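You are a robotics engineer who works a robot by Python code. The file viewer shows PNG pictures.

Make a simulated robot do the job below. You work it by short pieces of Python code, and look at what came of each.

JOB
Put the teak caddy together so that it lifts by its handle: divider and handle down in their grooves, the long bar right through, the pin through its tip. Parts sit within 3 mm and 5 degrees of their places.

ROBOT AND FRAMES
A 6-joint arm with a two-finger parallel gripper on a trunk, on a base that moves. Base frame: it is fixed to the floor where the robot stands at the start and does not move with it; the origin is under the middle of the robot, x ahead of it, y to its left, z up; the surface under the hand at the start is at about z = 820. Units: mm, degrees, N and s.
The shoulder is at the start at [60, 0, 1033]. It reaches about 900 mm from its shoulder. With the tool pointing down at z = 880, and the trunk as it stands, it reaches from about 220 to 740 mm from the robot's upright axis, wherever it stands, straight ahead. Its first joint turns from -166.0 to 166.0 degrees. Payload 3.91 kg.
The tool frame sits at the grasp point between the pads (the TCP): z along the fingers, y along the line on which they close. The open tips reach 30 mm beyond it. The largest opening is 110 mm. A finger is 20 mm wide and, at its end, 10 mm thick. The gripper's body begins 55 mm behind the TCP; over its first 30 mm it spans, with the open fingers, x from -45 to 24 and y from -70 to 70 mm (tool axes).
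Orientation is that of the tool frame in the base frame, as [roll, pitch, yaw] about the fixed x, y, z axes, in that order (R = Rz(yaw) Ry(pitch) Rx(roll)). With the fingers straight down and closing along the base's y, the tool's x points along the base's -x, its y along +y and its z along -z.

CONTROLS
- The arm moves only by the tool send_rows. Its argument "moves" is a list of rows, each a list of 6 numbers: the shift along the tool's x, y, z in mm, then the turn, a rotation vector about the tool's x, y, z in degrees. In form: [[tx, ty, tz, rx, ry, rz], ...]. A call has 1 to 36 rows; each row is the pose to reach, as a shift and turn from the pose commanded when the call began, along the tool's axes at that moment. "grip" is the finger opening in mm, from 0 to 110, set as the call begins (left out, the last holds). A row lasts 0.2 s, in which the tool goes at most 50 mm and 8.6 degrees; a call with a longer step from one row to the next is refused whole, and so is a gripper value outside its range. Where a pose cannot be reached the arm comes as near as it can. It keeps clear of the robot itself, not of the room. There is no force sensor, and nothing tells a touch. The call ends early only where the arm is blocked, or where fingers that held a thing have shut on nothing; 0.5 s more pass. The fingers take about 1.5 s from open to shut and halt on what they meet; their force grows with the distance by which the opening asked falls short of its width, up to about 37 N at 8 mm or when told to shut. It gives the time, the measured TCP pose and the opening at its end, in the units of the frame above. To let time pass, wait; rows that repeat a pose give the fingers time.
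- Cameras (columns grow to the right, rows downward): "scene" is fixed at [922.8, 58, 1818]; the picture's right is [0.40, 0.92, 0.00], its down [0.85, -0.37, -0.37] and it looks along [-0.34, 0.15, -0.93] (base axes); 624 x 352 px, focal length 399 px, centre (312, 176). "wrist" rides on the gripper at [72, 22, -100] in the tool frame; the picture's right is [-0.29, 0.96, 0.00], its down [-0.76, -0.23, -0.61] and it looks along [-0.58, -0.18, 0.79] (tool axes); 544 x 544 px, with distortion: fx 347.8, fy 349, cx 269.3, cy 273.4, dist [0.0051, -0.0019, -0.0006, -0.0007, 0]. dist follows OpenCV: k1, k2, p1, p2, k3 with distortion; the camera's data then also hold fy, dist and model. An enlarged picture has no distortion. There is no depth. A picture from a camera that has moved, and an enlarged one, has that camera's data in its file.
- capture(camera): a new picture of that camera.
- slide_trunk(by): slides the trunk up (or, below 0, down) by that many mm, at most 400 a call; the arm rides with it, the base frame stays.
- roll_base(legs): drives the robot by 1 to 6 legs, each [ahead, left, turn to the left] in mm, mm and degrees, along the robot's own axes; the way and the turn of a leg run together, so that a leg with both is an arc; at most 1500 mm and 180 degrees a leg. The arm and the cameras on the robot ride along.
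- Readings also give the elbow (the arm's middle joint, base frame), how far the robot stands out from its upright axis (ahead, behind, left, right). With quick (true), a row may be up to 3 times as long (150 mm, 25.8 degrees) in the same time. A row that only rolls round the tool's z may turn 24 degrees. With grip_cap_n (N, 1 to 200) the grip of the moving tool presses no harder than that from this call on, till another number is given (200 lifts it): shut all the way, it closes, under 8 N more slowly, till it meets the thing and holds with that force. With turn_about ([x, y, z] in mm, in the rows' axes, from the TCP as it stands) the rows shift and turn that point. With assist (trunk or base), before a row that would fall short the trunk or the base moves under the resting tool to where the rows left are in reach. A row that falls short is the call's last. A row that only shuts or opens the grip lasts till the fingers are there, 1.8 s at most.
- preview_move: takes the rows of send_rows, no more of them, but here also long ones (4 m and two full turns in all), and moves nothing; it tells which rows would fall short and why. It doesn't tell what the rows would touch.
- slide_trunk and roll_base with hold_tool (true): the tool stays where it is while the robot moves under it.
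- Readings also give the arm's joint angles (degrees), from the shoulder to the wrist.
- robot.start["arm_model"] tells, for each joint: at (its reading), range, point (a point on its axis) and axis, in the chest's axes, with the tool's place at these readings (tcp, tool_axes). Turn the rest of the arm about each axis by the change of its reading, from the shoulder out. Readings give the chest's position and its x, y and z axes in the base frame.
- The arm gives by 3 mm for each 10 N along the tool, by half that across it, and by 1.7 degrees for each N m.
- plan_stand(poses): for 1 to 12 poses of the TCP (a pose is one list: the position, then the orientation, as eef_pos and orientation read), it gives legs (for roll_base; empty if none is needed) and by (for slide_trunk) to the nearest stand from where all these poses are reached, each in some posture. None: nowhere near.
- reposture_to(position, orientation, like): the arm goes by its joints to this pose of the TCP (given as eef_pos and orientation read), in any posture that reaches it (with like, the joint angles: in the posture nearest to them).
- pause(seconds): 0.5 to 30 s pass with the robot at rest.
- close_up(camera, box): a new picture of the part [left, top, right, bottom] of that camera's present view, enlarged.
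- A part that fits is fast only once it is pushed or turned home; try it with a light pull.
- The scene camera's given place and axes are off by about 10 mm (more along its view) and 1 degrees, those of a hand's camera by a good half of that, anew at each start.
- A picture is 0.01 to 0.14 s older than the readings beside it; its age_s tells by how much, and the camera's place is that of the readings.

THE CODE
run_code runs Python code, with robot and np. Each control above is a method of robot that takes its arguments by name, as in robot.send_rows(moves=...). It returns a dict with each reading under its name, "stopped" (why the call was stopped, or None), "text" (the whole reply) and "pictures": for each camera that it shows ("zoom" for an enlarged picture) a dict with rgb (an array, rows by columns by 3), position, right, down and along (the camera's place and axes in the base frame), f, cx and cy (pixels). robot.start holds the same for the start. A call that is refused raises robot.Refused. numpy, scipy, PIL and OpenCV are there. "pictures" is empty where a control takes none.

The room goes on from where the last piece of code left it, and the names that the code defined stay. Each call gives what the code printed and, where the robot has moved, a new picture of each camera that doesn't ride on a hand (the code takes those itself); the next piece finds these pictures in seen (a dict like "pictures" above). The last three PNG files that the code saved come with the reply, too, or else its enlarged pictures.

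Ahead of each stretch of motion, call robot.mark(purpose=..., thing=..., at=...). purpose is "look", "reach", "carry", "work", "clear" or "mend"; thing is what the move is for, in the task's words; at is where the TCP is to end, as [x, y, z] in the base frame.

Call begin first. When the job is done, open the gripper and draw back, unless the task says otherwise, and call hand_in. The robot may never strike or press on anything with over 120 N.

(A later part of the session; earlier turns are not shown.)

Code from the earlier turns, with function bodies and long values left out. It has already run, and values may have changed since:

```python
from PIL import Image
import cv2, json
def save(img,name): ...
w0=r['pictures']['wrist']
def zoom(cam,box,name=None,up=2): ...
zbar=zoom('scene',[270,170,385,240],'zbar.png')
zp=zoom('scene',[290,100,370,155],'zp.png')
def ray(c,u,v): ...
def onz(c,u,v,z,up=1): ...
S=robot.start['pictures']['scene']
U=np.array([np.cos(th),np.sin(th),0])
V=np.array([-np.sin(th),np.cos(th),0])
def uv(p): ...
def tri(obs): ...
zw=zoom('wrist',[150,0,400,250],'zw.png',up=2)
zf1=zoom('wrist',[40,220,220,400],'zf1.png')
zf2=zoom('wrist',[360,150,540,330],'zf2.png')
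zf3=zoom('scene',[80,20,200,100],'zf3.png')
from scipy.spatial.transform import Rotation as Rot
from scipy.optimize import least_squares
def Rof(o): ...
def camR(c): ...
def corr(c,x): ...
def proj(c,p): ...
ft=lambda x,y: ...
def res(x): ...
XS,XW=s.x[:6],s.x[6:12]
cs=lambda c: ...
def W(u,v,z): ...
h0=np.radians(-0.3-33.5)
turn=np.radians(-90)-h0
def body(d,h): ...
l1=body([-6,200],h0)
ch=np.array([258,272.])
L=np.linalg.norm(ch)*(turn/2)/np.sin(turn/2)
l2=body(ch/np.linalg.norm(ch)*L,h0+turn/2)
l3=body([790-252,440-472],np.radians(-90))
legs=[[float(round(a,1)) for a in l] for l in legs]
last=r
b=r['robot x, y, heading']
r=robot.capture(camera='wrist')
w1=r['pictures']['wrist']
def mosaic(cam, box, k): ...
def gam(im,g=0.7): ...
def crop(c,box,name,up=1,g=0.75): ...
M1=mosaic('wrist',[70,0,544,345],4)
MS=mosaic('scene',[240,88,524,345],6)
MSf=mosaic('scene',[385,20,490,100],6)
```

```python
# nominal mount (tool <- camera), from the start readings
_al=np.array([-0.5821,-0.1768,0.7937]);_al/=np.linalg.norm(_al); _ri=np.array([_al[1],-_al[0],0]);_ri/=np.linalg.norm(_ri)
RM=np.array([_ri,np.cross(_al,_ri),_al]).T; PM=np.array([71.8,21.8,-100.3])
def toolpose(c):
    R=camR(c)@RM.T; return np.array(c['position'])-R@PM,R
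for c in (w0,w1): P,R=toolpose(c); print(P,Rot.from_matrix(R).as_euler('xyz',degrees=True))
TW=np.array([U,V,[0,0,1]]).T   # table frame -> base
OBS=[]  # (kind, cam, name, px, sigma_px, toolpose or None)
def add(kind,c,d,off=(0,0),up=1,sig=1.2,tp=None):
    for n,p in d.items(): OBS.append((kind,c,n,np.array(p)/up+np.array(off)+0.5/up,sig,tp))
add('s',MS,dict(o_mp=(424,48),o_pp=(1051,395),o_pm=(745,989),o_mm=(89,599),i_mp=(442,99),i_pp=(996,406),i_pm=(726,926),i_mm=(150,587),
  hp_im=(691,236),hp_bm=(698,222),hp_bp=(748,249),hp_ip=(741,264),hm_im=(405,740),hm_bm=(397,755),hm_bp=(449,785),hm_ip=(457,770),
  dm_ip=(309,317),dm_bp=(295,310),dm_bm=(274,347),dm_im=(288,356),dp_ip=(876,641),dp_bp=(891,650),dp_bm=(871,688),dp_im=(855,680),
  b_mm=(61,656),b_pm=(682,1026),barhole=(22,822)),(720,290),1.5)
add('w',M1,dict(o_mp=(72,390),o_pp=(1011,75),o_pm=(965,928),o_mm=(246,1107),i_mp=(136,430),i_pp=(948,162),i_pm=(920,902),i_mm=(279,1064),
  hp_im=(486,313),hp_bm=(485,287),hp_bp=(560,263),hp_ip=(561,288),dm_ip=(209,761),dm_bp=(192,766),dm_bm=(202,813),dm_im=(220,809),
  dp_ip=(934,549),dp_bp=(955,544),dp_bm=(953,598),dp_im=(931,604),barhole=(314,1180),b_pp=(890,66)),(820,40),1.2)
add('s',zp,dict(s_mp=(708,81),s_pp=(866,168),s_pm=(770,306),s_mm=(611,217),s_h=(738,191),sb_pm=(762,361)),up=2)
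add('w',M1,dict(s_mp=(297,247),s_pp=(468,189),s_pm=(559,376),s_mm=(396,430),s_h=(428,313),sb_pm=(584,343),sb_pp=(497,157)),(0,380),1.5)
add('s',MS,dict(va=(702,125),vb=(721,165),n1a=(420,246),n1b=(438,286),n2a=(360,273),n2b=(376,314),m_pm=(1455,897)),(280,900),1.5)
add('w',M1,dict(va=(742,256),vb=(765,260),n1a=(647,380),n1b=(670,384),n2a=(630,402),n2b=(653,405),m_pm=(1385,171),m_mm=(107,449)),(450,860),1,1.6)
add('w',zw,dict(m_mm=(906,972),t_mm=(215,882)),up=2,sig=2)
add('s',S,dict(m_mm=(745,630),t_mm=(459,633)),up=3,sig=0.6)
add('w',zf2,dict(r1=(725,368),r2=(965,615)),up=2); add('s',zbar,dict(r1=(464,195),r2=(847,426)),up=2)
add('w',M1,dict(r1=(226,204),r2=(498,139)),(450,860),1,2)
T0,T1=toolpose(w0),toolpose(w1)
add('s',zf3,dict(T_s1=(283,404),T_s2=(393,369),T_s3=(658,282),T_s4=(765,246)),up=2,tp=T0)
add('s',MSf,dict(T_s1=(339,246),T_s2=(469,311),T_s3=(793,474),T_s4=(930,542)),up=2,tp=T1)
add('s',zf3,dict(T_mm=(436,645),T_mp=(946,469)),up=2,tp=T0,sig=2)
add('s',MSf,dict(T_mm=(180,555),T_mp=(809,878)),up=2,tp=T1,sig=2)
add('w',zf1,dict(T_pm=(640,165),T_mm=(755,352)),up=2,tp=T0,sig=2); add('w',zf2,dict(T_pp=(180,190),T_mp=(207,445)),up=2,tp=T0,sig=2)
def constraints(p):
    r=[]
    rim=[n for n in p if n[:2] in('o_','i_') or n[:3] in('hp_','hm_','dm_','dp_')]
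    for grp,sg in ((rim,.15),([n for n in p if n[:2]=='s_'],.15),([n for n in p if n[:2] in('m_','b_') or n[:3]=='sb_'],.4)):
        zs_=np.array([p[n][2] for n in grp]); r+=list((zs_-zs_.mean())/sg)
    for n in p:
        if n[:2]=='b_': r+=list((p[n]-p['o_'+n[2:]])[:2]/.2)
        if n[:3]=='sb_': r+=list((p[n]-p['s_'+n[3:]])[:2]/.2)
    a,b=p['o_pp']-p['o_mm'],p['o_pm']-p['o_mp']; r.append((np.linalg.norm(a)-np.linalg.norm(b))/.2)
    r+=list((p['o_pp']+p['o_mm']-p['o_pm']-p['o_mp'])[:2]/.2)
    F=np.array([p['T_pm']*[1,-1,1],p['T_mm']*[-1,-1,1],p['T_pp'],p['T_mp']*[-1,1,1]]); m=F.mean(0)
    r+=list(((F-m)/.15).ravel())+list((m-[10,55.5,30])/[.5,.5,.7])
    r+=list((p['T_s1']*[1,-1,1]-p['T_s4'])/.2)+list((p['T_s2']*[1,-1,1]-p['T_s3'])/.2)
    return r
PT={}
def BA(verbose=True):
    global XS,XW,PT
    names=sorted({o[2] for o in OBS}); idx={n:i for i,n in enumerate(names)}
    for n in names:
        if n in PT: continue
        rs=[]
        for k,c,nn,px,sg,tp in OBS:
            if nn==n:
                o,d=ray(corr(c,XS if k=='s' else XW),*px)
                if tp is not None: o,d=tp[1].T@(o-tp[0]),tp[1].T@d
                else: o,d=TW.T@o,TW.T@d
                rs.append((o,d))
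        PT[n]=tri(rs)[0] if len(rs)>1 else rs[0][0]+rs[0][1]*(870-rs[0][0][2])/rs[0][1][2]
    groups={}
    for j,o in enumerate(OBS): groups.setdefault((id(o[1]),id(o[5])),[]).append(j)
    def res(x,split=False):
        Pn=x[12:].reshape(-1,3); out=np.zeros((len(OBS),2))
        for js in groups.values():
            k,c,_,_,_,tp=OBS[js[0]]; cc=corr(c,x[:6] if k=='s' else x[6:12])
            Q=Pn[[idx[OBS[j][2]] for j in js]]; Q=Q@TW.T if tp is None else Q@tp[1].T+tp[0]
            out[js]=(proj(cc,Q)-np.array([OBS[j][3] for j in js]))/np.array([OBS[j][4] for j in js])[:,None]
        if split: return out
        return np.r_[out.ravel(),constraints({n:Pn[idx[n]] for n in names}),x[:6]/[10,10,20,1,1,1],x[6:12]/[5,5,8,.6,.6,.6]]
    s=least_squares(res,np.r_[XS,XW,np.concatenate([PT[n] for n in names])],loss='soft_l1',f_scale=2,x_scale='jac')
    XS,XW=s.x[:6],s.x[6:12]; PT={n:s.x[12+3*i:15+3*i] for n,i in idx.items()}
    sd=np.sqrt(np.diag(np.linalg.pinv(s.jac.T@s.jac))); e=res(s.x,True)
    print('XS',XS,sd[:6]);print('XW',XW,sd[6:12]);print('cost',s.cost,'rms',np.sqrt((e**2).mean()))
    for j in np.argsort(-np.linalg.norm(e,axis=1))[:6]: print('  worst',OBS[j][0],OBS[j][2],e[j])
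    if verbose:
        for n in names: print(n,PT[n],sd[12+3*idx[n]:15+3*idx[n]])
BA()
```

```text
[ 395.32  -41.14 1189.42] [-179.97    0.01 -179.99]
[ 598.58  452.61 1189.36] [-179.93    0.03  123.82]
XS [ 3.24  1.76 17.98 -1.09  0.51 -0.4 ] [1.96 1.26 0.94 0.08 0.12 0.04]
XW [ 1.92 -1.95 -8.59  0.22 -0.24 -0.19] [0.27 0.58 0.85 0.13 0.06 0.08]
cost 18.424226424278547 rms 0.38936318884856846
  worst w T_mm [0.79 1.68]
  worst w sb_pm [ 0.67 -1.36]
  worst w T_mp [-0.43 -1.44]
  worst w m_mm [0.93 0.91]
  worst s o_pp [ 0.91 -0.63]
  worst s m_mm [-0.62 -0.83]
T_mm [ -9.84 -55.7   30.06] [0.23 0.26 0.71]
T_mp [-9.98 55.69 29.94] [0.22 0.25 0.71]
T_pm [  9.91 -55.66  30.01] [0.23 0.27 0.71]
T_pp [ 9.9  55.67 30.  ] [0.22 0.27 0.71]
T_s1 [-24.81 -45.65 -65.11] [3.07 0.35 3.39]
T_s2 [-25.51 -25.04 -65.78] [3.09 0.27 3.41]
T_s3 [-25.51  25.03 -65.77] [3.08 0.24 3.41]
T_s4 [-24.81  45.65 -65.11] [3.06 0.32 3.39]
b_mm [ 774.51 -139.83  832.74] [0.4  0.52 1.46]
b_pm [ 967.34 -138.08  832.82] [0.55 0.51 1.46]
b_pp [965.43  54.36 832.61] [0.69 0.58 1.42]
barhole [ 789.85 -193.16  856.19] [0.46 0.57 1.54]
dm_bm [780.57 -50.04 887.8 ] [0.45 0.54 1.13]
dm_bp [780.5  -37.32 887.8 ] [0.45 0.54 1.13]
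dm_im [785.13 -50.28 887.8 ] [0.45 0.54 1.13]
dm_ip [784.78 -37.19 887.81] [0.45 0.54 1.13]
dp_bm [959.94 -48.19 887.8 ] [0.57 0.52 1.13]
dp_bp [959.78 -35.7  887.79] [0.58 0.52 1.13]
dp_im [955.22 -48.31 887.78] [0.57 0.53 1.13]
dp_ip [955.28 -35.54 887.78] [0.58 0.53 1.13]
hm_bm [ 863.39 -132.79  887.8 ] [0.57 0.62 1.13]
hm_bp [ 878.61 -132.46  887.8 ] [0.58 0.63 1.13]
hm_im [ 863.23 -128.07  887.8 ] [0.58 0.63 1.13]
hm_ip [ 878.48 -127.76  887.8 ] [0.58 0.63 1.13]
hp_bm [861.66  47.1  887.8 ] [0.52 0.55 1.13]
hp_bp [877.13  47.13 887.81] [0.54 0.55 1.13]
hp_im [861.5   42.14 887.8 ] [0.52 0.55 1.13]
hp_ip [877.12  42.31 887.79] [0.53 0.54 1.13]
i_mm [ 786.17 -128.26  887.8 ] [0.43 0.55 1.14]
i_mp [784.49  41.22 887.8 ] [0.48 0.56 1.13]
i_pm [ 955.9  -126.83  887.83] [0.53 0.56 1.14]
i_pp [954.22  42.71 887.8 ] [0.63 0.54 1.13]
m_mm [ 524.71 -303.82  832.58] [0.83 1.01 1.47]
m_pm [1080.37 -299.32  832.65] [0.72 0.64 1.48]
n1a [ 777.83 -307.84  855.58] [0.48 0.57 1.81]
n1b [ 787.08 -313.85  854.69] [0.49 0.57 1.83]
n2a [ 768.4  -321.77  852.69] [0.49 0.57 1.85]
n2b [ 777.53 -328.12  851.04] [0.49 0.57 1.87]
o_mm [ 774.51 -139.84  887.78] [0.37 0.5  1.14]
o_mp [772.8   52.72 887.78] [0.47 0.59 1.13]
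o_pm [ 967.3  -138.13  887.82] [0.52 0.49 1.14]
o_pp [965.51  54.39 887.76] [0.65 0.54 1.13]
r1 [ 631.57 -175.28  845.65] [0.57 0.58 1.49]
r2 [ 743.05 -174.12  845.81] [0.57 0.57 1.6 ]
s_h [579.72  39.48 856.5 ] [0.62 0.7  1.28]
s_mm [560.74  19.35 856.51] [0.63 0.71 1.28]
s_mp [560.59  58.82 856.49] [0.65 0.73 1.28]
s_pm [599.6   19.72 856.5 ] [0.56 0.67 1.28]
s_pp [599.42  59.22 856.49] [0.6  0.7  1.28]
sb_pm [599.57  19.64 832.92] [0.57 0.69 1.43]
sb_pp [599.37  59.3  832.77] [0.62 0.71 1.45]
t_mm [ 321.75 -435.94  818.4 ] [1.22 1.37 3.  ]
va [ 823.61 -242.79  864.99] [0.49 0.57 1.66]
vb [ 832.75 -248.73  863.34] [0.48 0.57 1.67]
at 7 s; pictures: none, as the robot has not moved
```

```python
cs=lambda c:corr(c,XS); cw=lambda c:corr(c,XW)
def rayT(c,p,off=(0,0),up=1):
    o,d=ray(c,*(np.array(p)/up+np.array(off)+.5/up)); return TW.T@o,TW.T@d
def hit(r,p0,n):
    o,d=r;n=np.array(n,float); return o+d*((np.array(p0)-o)@n)/(d@n)
hz=lambda r,z:hit(r,[0,0,z],[0,0,1])
rs=lambda p:rayT(cs(MS),p,(280,900),1.5)
hb=[hz(rs(p),832.7) for p in [(811,250),(1076,417),(1123,445),(1394,616)]]; print(hb)
d=hb[3]-hb[0];n=np.array([-d[1],d[0],0]);n/=np.linalg.norm(n)
for p in [(811,238),(963,279),(1012,249),(1048,253),(1240,370),(1440,494),(1446,514),(1368,531),(1465,613),(1422,620),(1103,404),(1155,434),(1097,408),(1147,438),(1087,413)]: print(p,hit(rs(p),hb[0],n))
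print('rack',[hz(rs(p),845) for p in [(471,21),(549,68),(531,97),(454,48),(426,96),(503,145),(485,173),(407,125)]])
print('div far',[hz(rs(p),843) for p in [(75,397),(92,437)]])
def Rt(xdir_deg,tilt=0):
    # tool down, tool x along table angle; tilt>0 swings the fingers toward tool +x
    a=np.radians(xdir_deg); x=np.array([np.cos(a),np.sin(a),0]); z=np.array([0,0,-1.]); R=np.array([x,np.cross(z,x),z]).T
    return R@Rot.from_euler('y',tilt,degrees=True).as_matrix()
def now():
    c=robot.capture(camera='wrist')['pictures']['wrist']; P,R=toolpose(c); return TW.T@P,TW.T@R
def mkrows(wps,cur=None,step=40,astep=7,blend=40,ramp=2.5):
    cur=cur or now(); pts=[cur]+[(np.array(p,float),R) for p,R in wps]
    ln=[max(np.linalg.norm(b[0]-a[0]),np.degrees(Rot.from_matrix(a[1].T@b[1]).magnitude())*step/astep,1e-6) for a,b in zip(pts,pts[1:])]
    kn=np.r_[0,np.cumsum(ln)]; N=1200; ss=np.linspace(0,kn[-1],N)
    from scipy.spatial.transform import Slerp
    sl=Slerp(kn,Rot.from_matrix([p[1] for p in pts])); Pk=np.array([p[0] for p in pts])
    lin=lambda s:np.stack([np.interp(s,kn,Pk[:,i]) for i in range(3)],-1)
    Pp=lin(ss); Rr=sl(np.clip(ss,0,kn[-1])).as_matrix()
    for i in range(1,len(pts)-1):
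        bl=blend[i-1] if hasattr(blend,'__len__') else blend
        b=min(bl,ln[i-1]*(.5 if i>1 else .9),ln[i]*(.5 if i<len(pts)-2 else .9))
        if b<=0: continue
        m=np.abs(ss-kn[i])<b; t=((ss[m]-kn[i]+b)/(2*b))[:,None]
        if not m.any(): continue
        Pp[m]=(1-t)**2*lin(kn[i]-b)+2*t*(1-t)*Pk[i]+t*t*lin(kn[i]+b)
        Ri=Rot.from_matrix(pts[i][1]); ra=(Ri.inv()*sl(kn[i]-b)).as_rotvec(); rb=(Ri.inv()*sl(kn[i]+b)).as_rotvec()
        Rr[m]=(Ri*Rot.from_rotvec((1-t)**2*ra+t*t*rb)).as_matrix()
    RR=Rot.from_matrix(Rr)
    cst=np.r_[0,np.cumsum(np.maximum(np.maximum(np.linalg.norm(np.diff(Pp,axis=0),axis=1)/step,np.degrees((RR[:-1].inv()*RR[1:]).magnitude())/astep),1e-12))]
    n=1
    while True:
        k=np.arange(n)+1; v=np.minimum(1,np.minimum(k,n+1-k)/ramp)
        if v.sum()>=cst[-1]: break
        n+=1
    tg=np.cumsum(v)/v.sum()*cst[-1]; rows=[]
    for t in tg:
        j=min(N-1,int(np.searchsorted(cst,t-1e-9)))
        rows.append([float(round(a,3)) for a in np.r_[cur[1].T@(Pp[j]-cur[0]),Rot.from_matrix(cur[1].T@Rr[j]).as_rotvec(degrees=True)]])
    return rows
LOG=[]
def ang(R): return Rot.from_matrix(R).as_rotvec(degrees=True)
def go(wps,grip=None,cur=None,kw={},**k):
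    global last
    rows=mkrows(wps,cur,**k); a=dict(moves=rows,**kw)
    if grip is not None: a['grip']=grip
    last=robot.send_rows(**a); P,R=now(); LOG.append((last,P,R))
    print(len(rows),'rows; stopped:',last['stopped'],'| at',P,'err',P-wps[-1][0],'rot err',ang(R@wps[-1][1].T),'| reading',TW.T@np.array(last['eef_pos']),'open',last['opening'],last['joint angles'],'t',last['clock'])
    return P,R
def mark(purpose,thing,p): robot.mark(purpose=purpose,thing=thing,at=[float(round(a,1)) for a in TW@np.array(p,float)])
for tl in (0,-8):
    print(robot.preview_move(moves=mkrows([([797,-297,950],Rt(55.2,tl)),([797,-297,868],Rt(55.2,tl))]))['text'])
```

```text
[array([ 865.3 , -248.37,  832.7 ]), array([ 945.05, -248.01,  832.7 ]), array([ 958.75, -247.58,  832.7 ]), array([1037.43, -247.28,  832.7 ])]
(811, 238) [ 862.91 -248.38  845.47]
(963, 279) [ 896.01 -248.17  899.17]
(1012, 249) [ 896.69 -248.17  952.78]
(1048, 253) [ 902.36 -248.13  967.86]
(1240, 370) [ 951.12 -247.82  969.39]
(1440, 494) [1001.22 -247.51  969.28]
(1446, 514) [1007.42 -247.47  956.26]
(1368, 531) [1007.06 -247.47  899.81]
(1465, 613) [1040.28 -247.26  879.86]
(1422, 620) [1040.45 -247.26  846.64]
(1103, 404) [ 944.84 -247.86  862.86]
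(1155, 434) [ 958.98 -247.77  865.4 ]
(1097, 408) [ 945.21 -247.86  855.05]
(1147, 438) [ 959.25 -247.77  856.39]
(1087, 413) [ 945.38 -247.86  843.48]
rack [array([ 757.71, -248.06,  845.  ]), array([ 781.85, -247.48,  845.  ]), array([ 781.84, -256.75,  845.  ]), array([ 757.71, -256.77,  845.  ]), array([ 758.2 , -271.81,  845.  ]), array([ 782.21, -271.71,  845.  ]), array([ 782.05, -280.62,  845.  ]), array([ 758.03, -281.12,  845.  ])]
div far [array([ 722.95, -387.45,  843.  ]), array([ 732.22, -393.4 ,  843.  ])]
every row is in reach
every row is in reach
at 7 s; pictures: scene
```

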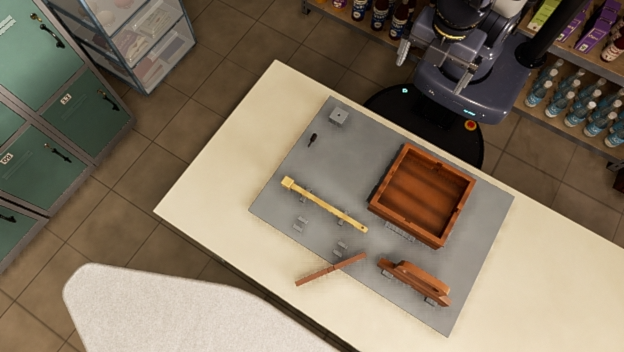

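```python
dc=np.array([777.7,-318,853]); da=np.array([.573,.82,0])
Rd=Rt(55.1,-8); tip=dc+13*da; tip[2]=838.5
Gd=tip-30*Rd[:,2]; print(Gd)
mark('reach','divider',Gd)
go([(Gd+[0,12,125],Rd),(Gd+[0,0,65],Rd)],grip=26,blend=50)
M2=mosaic('wrist',[0,0,544,400],3)
crop(M2,(0,0,1632,1200),'a.png',1)
MS2=mosaic('scene',[285,225,435,335],6); crop(MS2,(0,0,900,660),'b.png',1.5)
```

```text
[ 787.54 -303.92  868.21]
13 rows; stopped: None | at [ 786.78 -302.81  932.55] err [-0.75  1.11 -0.66] rot err [0.13 0.09 0.08] | reading [ 787.68 -301.78  931.7 ] open 25.6 [-0.9, 68.6, 0.0, 26.0, -4.9, 78.9, 36.8] t 10.6
at 11 s; pictures: scene, a.png, b.png
```

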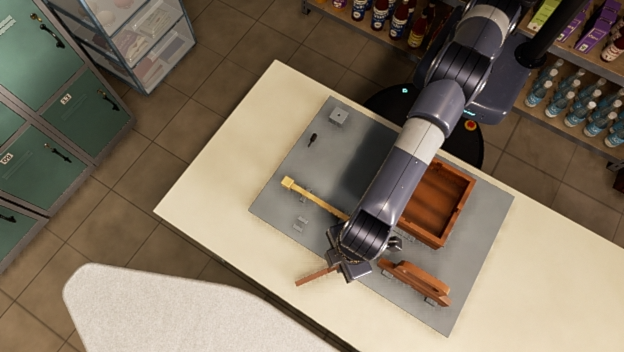

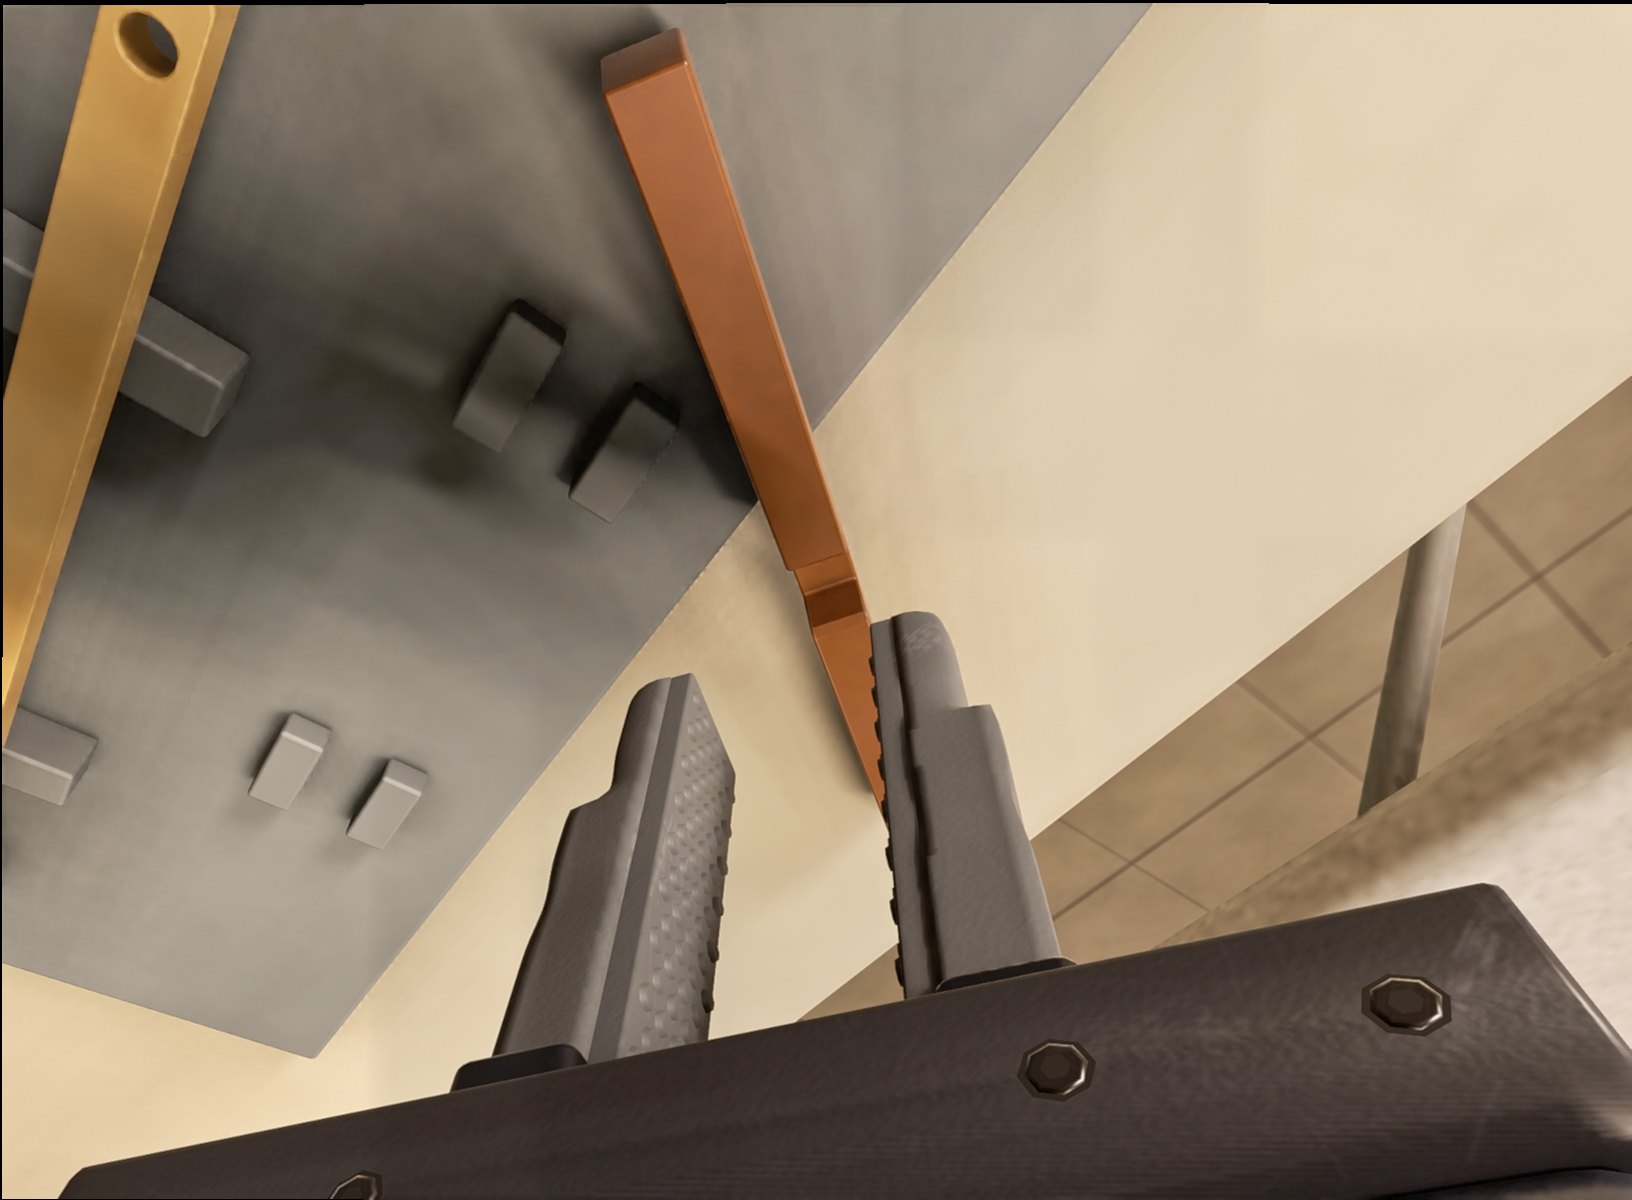

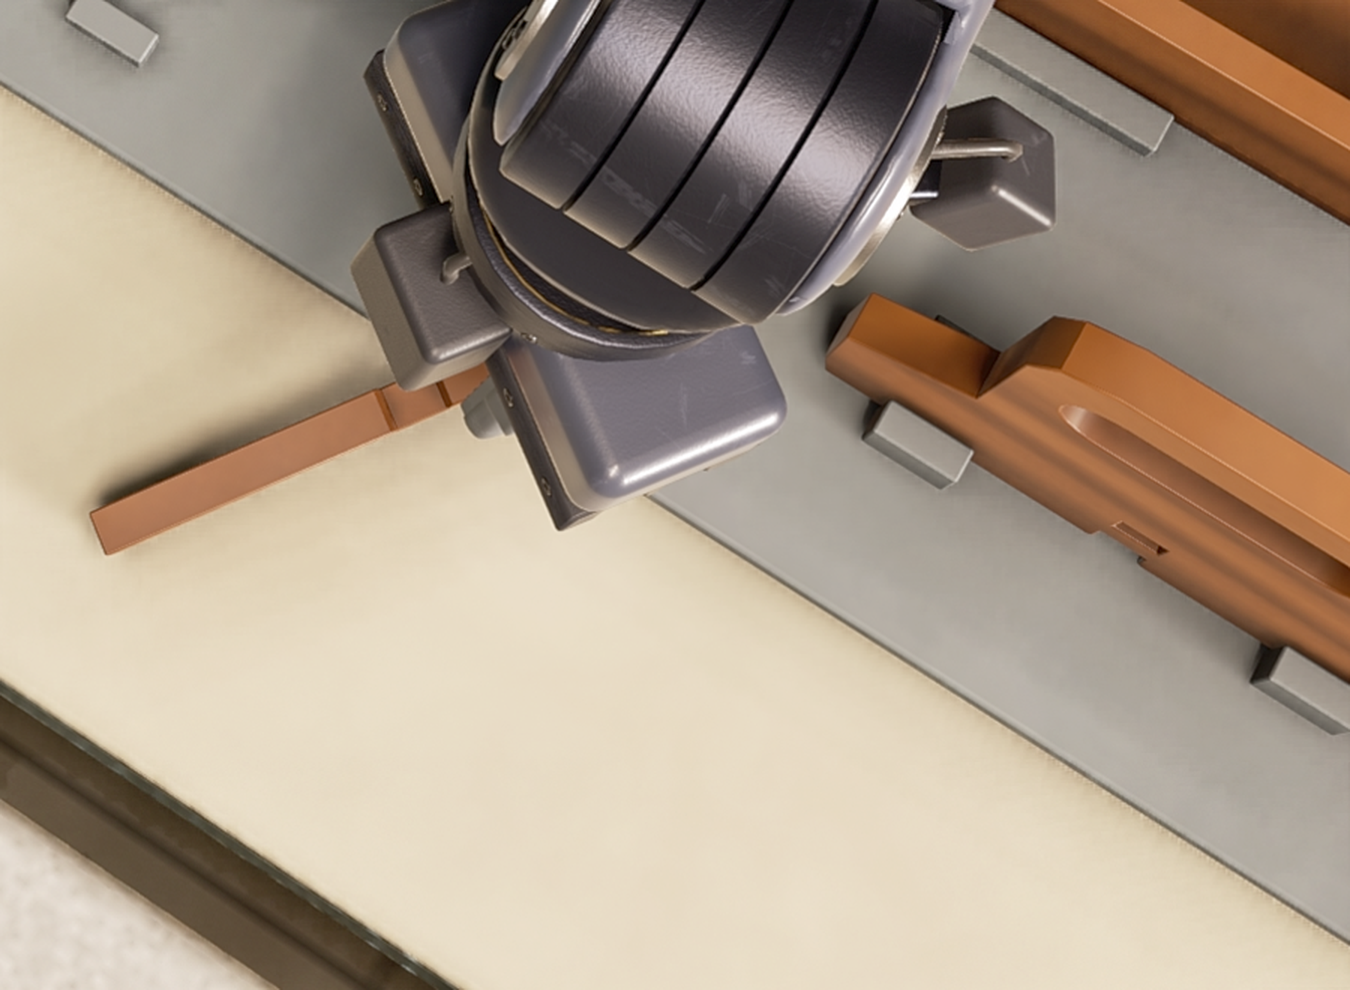

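```python
T2=toolpose(M2)
def blk(n,l): return {f'k{n}_{s}':p for s,p in zip(('mp','pp','pm','mm'),l)}
add('w',M2,dict(va=(605,93),vb=(690,62),n1a=(787,570),n1b=(847,551),n2a=(812,629),n2b=(866,612),m_mm=(315,1059),barhole=(147,45)),sig=1.6)
add('w',M2,{**blk('A',[(453,426),(512,311),(564,345),(499,452)]),**blk('B',[(568,496),(634,396),(680,427),(610,523)]),**blk('C',[(248,793),(280,735),(324,752),(288,811)]),**blk('D',[(346,833),(382,780),(422,796),(381,850)])},sig=2)
add('s',MS,{**blk('A',[(471,21),(549,68),(531,97),(454,48)]),**blk('B',[(426,96),(503,145),(485,173),(407,125)])},(280,900),1.5)
add('s',zbar,{**blk('C',[(344,461),(427,511),(405,542),(323,490)]),**blk('D',[(291,540),(374,592),(353,623),(270,571)])},up=2)
add('w',M1,{**blk('A',[(569,260),(628,248),(632,266),(573,279)]),**blk('B',[(581,303),(638,290),(641,307),(585,320)]),**blk('C',[(308,320),(363,308),(369,325),(315,338)]),**blk('D',[(325,360),(378,348),(384,364),(332,377)])},(450,860),1,1.8)
add('s',MS2,dict(T_s1=(381,102),T_s2=(418,187),T_s3=(508,398),T_s4=(546,487)),up=1.5,tp=T2,sig=1.5)
sh=(110-25.8)/2
add('w',M2,dict(T_pm=(692,673),T_mm=(735,770)),tp=(T2[0]+T2[1][:,1]*sh,T2[1]),sig=2.5); add('w',M2,dict(T_pp=(871,624)),tp=(T2[0]-T2[1][:,1]*sh,T2[1]),sig=2.5)
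BA()
```

```text
XS [ 5.54 -2.54 15.57 -1.4   0.35 -0.42] [1.47 0.85 0.8  0.05 0.1  0.03]
XW [ 1.38 -1.48 -8.7   0.22 -0.11 -0.18] [0.2  0.53 0.66 0.05 0.04 0.07]
cost 47.71251467627424 rms 0.5318875827328804
  worst w T_mp [ 0.03 -2.69]
  worst w T_mm [0.6  2.24]
  worst w r2 [-1.7   1.54]
  worst s r1 [ 1.51 -1.26]
  worst s r2 [ 0.69 -1.83]
  worst w m_mm [-0.66  1.7 ]
T_mm [ -9.59 -55.68  29.63] [0.2  0.19 0.73]
T_mp [-9.8  55.63 29.49] [0.22 0.2  0.73]
T_pm [  9.73 -55.69  29.56] [0.21 0.2  0.73]
T_pp [ 9.72 55.59 29.59] [0.21 0.19 0.73]
T_s1 [-22.9  -45.86 -64.76] [0.68 0.21 1.26]
T_s2 [-22.82 -25.2  -64.57] [0.68 0.2  1.26]
T_s3 [-22.82  25.13 -64.56] [0.68 0.19 1.26]
T_s4 [-22.88  45.83 -64.76] [0.68 0.2  1.26]
b_mm [ 775.11 -140.73  831.99] [0.37 0.38 0.97]
b_pm [ 968.47 -138.73  832.08] [0.44 0.4  0.97]
b_pp [966.32  54.01 831.92] [0.56 0.39 0.95]
barhole [ 790.43 -194.28  855.97] [0.34 0.34 0.93]
dm_bm [781.04 -50.76 887.44] [0.43 0.41 0.83]
dm_bp [780.95 -38.02 887.44] [0.42 0.41 0.83]
dm_im [785.6  -50.99 887.45] [0.42 0.41 0.83]
dm_ip [785.24 -37.88 887.45] [0.42 0.41 0.83]
dp_bm [960.86 -48.75 887.45] [0.48 0.42 0.83]
dp_bp [960.69 -36.23 887.44] [0.48 0.41 0.83]
dp_im [956.13 -48.88 887.43] [0.48 0.42 0.83]
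dp_ip [956.16 -36.08 887.43] [0.48 0.41 0.83]
hm_bm [ 864.26 -133.36  887.44] [0.53 0.56 0.83]
hm_bp [ 879.52 -133.01  887.44] [0.53 0.56 0.83]
hm_im [ 864.1  -128.64  887.44] [0.53 0.56 0.83]
hm_ip [ 879.38 -128.3   887.44] [0.54 0.56 0.83]
hp_bm [862.17  46.61 887.43] [0.47 0.39 0.83]
hp_bp [877.68  46.67 887.45] [0.48 0.39 0.83]
hp_im [862.02  41.65 887.43] [0.47 0.39 0.83]
hp_ip [877.67  41.84 887.43] [0.47 0.39 0.83]
i_mm [ 786.75 -129.07  887.46] [0.41 0.43 0.83]
i_mp [784.84  40.63 887.44] [0.45 0.4  0.83]
i_pm [ 956.93 -127.5   887.49] [0.45 0.49 0.83]
i_pp [954.99  42.33 887.44] [0.53 0.4  0.83]
kA_mm [ 758.43 -257.21  839.46] [0.44 0.36 1.12]
kA_mp [ 758.1  -248.27  839.16] [0.44 0.35 1.11]
kA_pm [ 782.99 -257.16  839.7 ] [0.41 0.35 1.16]
kA_pp [ 782.76 -247.57  839.7 ] [0.41 0.33 1.14]
kB_mm [ 758.61 -281.27  839.5 ] [0.43 0.36 1.1 ]
kB_mp [ 758.69 -271.88  839.36] [0.43 0.36 1.09]
kB_pm [ 783.04 -281.11  839.54] [0.4  0.36 1.13]
kB_pp [ 782.95 -271.66  839.28] [0.4  0.35 1.13]
kC_mm [ 643.64 -258.7   839.71] [0.59 0.42 1.03]
kC_mp [ 643.49 -249.14  838.93] [0.59 0.42 1.03]
kC_pm [ 667.89 -258.56  839.79] [0.57 0.41 1.04]
kC_pp [ 667.97 -248.79  840.37] [0.57 0.41 1.06]
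kD_mm [ 644.1  -282.45  840.06] [0.58 0.43 1.04]
kD_mp [ 643.82 -273.08  839.01] [0.58 0.42 1.03]
kD_pm [ 668.26 -282.39  839.99] [0.56 0.42 1.05]
kD_pp [ 668.11 -272.76  840.17] [0.57 0.42 1.06]
m_mm [ 525.46 -306.09  831.75] [0.8 0.6 0.9]
m_pm [1082.35 -300.38  832.03] [0.52 0.55 0.94]
n1a [ 778.75 -309.07  855.17] [0.37 0.36 1.  ]
n1b [ 788.27 -315.51  854.51] [0.37 0.4  1.03]
n2a [ 769.35 -322.88  851.61] [0.38 0.38 1.01]
n2b [ 778.49 -329.38  850.44] [0.37 0.39 1.  ]
o_mm [ 775.09 -140.74  887.44] [0.34 0.34 0.83]
o_mp [773.13  52.12 887.42] [0.44 0.39 0.83]
o_pm [ 968.42 -138.78  887.48] [0.4  0.37 0.83]
o_pp [966.37  54.05 887.4 ] [0.53 0.37 0.83]
r1 [ 632.28 -175.53  846.02] [0.59 0.52 1.07]
r2 [ 743.75 -174.35  846.53] [0.58 0.57 1.21]
s_h [579.65  38.59 855.43] [0.55 0.5  0.93]
s_mm [560.66  18.42 855.44] [0.56 0.51 0.93]
s_mp [560.47  57.95 855.42] [0.58 0.51 0.93]
s_pm [599.63  18.79 855.43] [0.5  0.46 0.93]
s_pp [599.4   58.41 855.42] [0.53 0.47 0.93]
sb_pm [599.62  18.71 832.08] [0.51 0.47 0.94]
sb_pp [599.35  58.5  832.  ] [0.54 0.48 0.96]
t_mm [ 321.99 -437.38  817.61] [1.31 1.41 2.86]
va [ 824.56 -243.77  864.78] [0.3  0.28 1.11]
vb [ 833.74 -250.48  863.07] [0.3  0.29 1.2 ]
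at 11 s; pictures: none, as the robot has not moved
```

```python
dc=np.array([778.7,-319.2,852.9]); tip=dc+13*da; tip[2]=838.0
Gd=tip-30*Rd[:,2]
mark('reach','divider',Gd)
go([(Gd,Rd)],step=25)
M3=mosaic('wrist',[100,0,372,300],4)
def grip(g,**k):
    global last
    last=robot.send_rows(moves=[[0]*6],grip=g,**k); P,R=now(); LOG.append((last,P,R)); print('grip',last['opening'],last['stopped'],P); return P,R
grip(0)
M4=mosaic('wrist',[100,0,372,300],4)
crop(M3,(0,0,1088,1200),'a.png',1); crop(M4,(0,0,1088,1200),'b.png',1)
```

```text
5 rows; stopped: None | at [ 789.67 -306.02  868.41] err [ 1.13 -0.91  0.7 ] rot err [ 0.19  0.03 -0.09] | reading [ 789.44 -304.74  867.6 ] open 25.6 [-1.1, 73.3, 0.0, 27.7, -5.0, 72.6, 37.6] t 11.9
grip 11.3 None [ 789.23 -306.96  867.52]
at 13 s; pictures: scene, a.png, b.png
```

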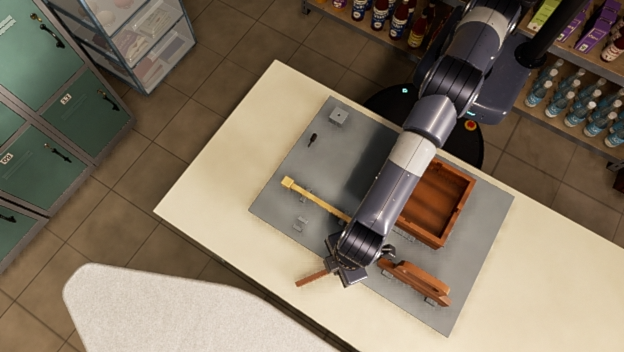

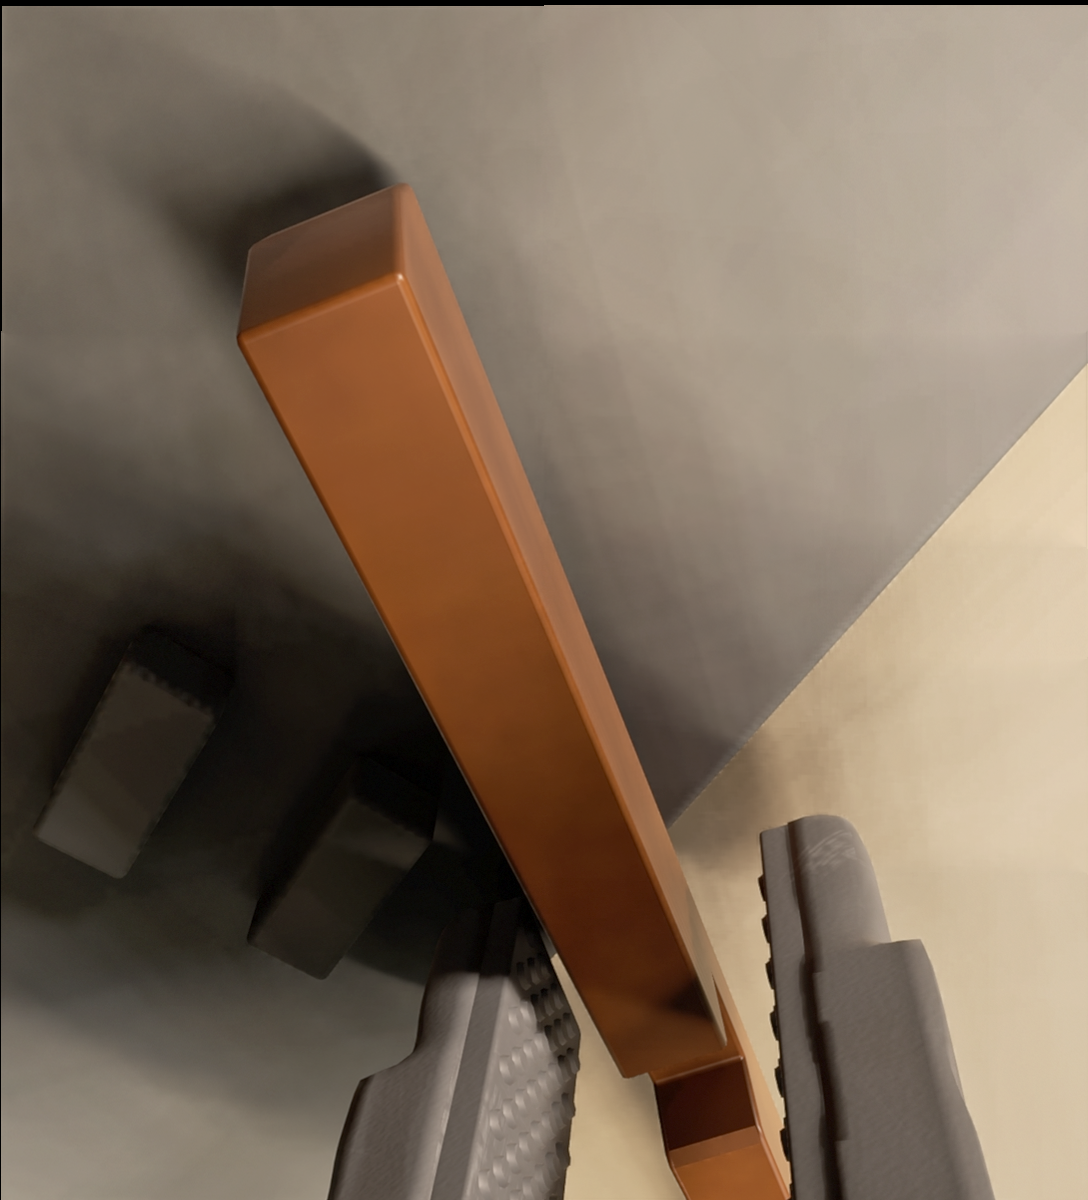

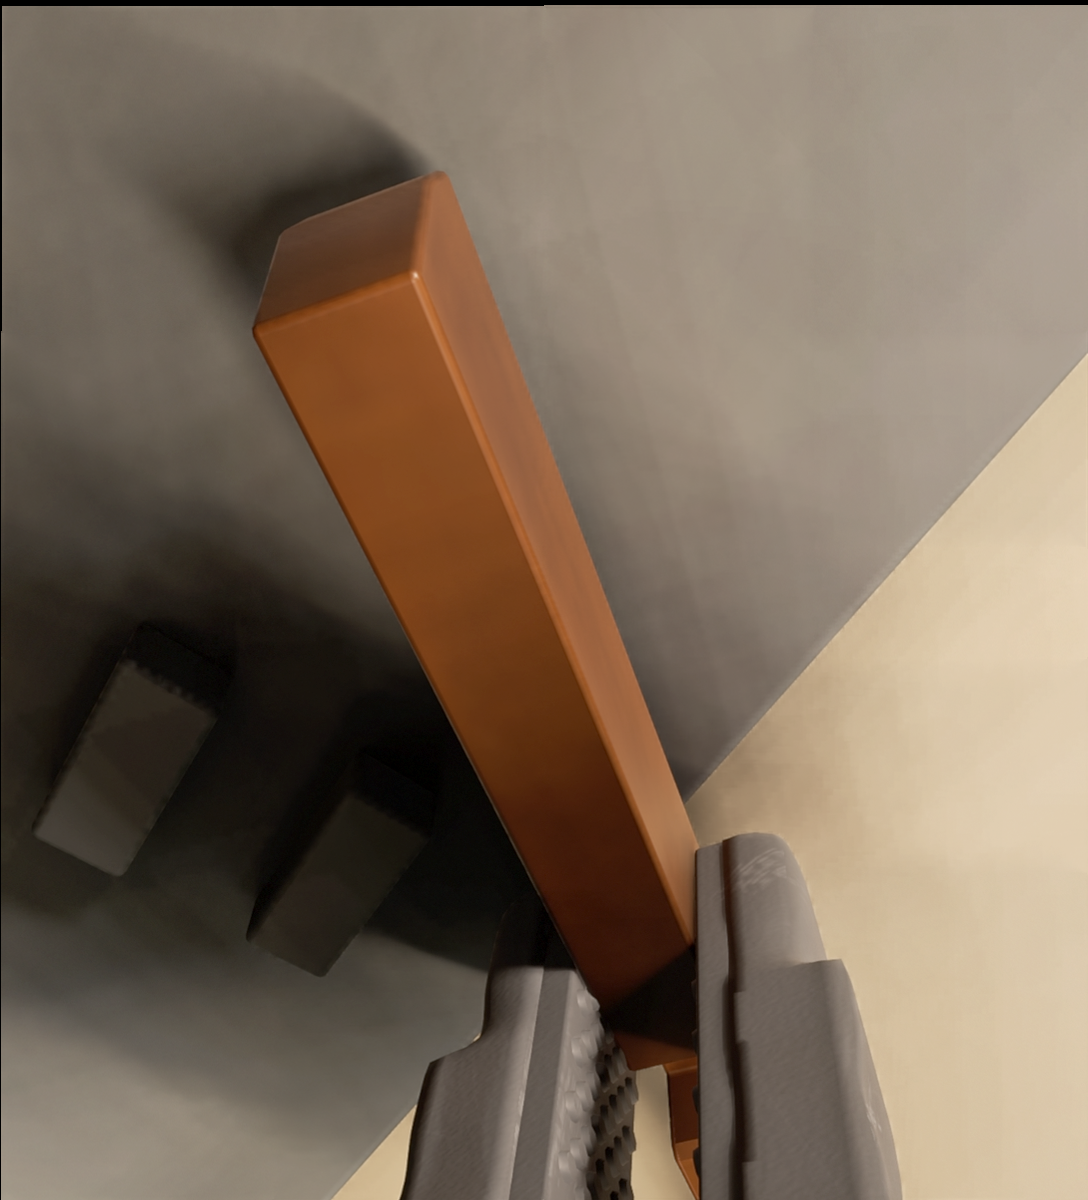

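```python
add('w',M3,dict(va=(237,341),vb=(401,276),n1a=(622,1078),kA_mp=(33,835),kA_mm=(123,880),kB_mp=(247,941),kB_mm=(324,980)),sig=2.5)
add('w',M4,dict(kA_mp=(31,832),kA_mm=(122,877),kB_mp=(246,938),kB_mm=(323,977)),sig=2.5)
BA(False)
def Rz(a): return Rot.from_euler('z',a,degrees=True).as_matrix()
def Ry(a): return Rot.from_euler('y',a,degrees=True).as_matrix()
def Rx(a): return Rot.from_euler('x',a,degrees=True).as_matrix()
def boxframe():
    c=np.mean([PT[k+n] for k in('o_','i_') for n in('mm','mp','pm','pp')],0)
    a=sum(PT[k+'pp']+PT[k+'pm']-PT[k+'mp']-PT[k+'mm'] for k in('o_','i_')); b=sum(PT[k+'pp']-PT[k+'pm']+PT[k+'mp']-PT[k+'mm'] for k in('o_','i_'))
    return c,np.degrees(np.arctan2(a[1]-b[0],a[0]+b[1]))
BC,BY=boxframe(); print(BC,BY)
Pg,Rg=now()
dc=np.mean([PT[n] for n in('n1a','n1b','n2a','n2b')],0); de=(PT['va']+PT['vb'])/2
ct=Rg.T@(dc-Pg); et=Rg.T@(de-Pg); print(ct,et,np.linalg.norm(et-ct)); ct[1]=0; et[1]=0
ax=(et-ct)/np.linalg.norm(et-ct); tl=np.degrees(np.arctan2(ax[2],ax[0])); print('tilt',tl)
Rp=Rt(BY,tl); print(Rp@ax)
Ph=BC+[0,0,23+9]-Rp@ct; print(Ph)
mark('carry','divider',Ph-[0,0,57])
go([(Pg+[0,5,75],Rg),(np.array([820,-160,960.]),Rt(22,-13)),(Ph+[0,0,25],Rp),(Ph,Rp)],blend=[45,70,20],step=36)
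M5=mosaic('wrist',[0,0,544,400],3); crop(M5,(0,0,1632,1200),'a.png',1)
MS5=mosaic('scene',[360,130,500,260],6); crop(MS5,(0,0,840,780),'b.png',1.5)
```

```text
XS [ 4.19 -2.46 15.01 -1.38  0.44 -0.39] [1.32 0.85 0.82 0.05 0.09 0.03]
XW [ 1.34 -1.1  -9.22  0.29 -0.11 -0.12] [0.19 0.55 0.67 0.04 0.03 0.06]
cost 70.25713436519138 rms 0.6585117164879002
  worst w kA_mm [-4.1   0.38]
  worst w T_mp [-0.04 -2.91]
  worst w kA_mp [-2.85  0.61]
  worst w kB_mm [-2.77  0.74]
  worst w kB_mp [-2.76  0.66]
  worst w T_mm [0.55 2.25]
[871.15 -43.2  887.58] 0.5332835649508443
[-13.85  -1.75  16.79] [71.92 -1.32 -6.48] 88.87342111078944
tilt -15.180931157497517
[ 1.    0.01 -0.  ]
[888.91 -43.04 932.16]
13 rows; stopped: None | at [891.73 -41.65 933.93] err [2.81 1.39 1.77] rot err [ 0.13 -0.01 -0.06] | reading [892.6  -41.08 934.1 ] open 11.3 [-19.9, 36.0, 0.0, 87.9, -16.1, 62.4, 118.1] t 15.8
at 16 s; pictures: scene, a.png, b.png
```

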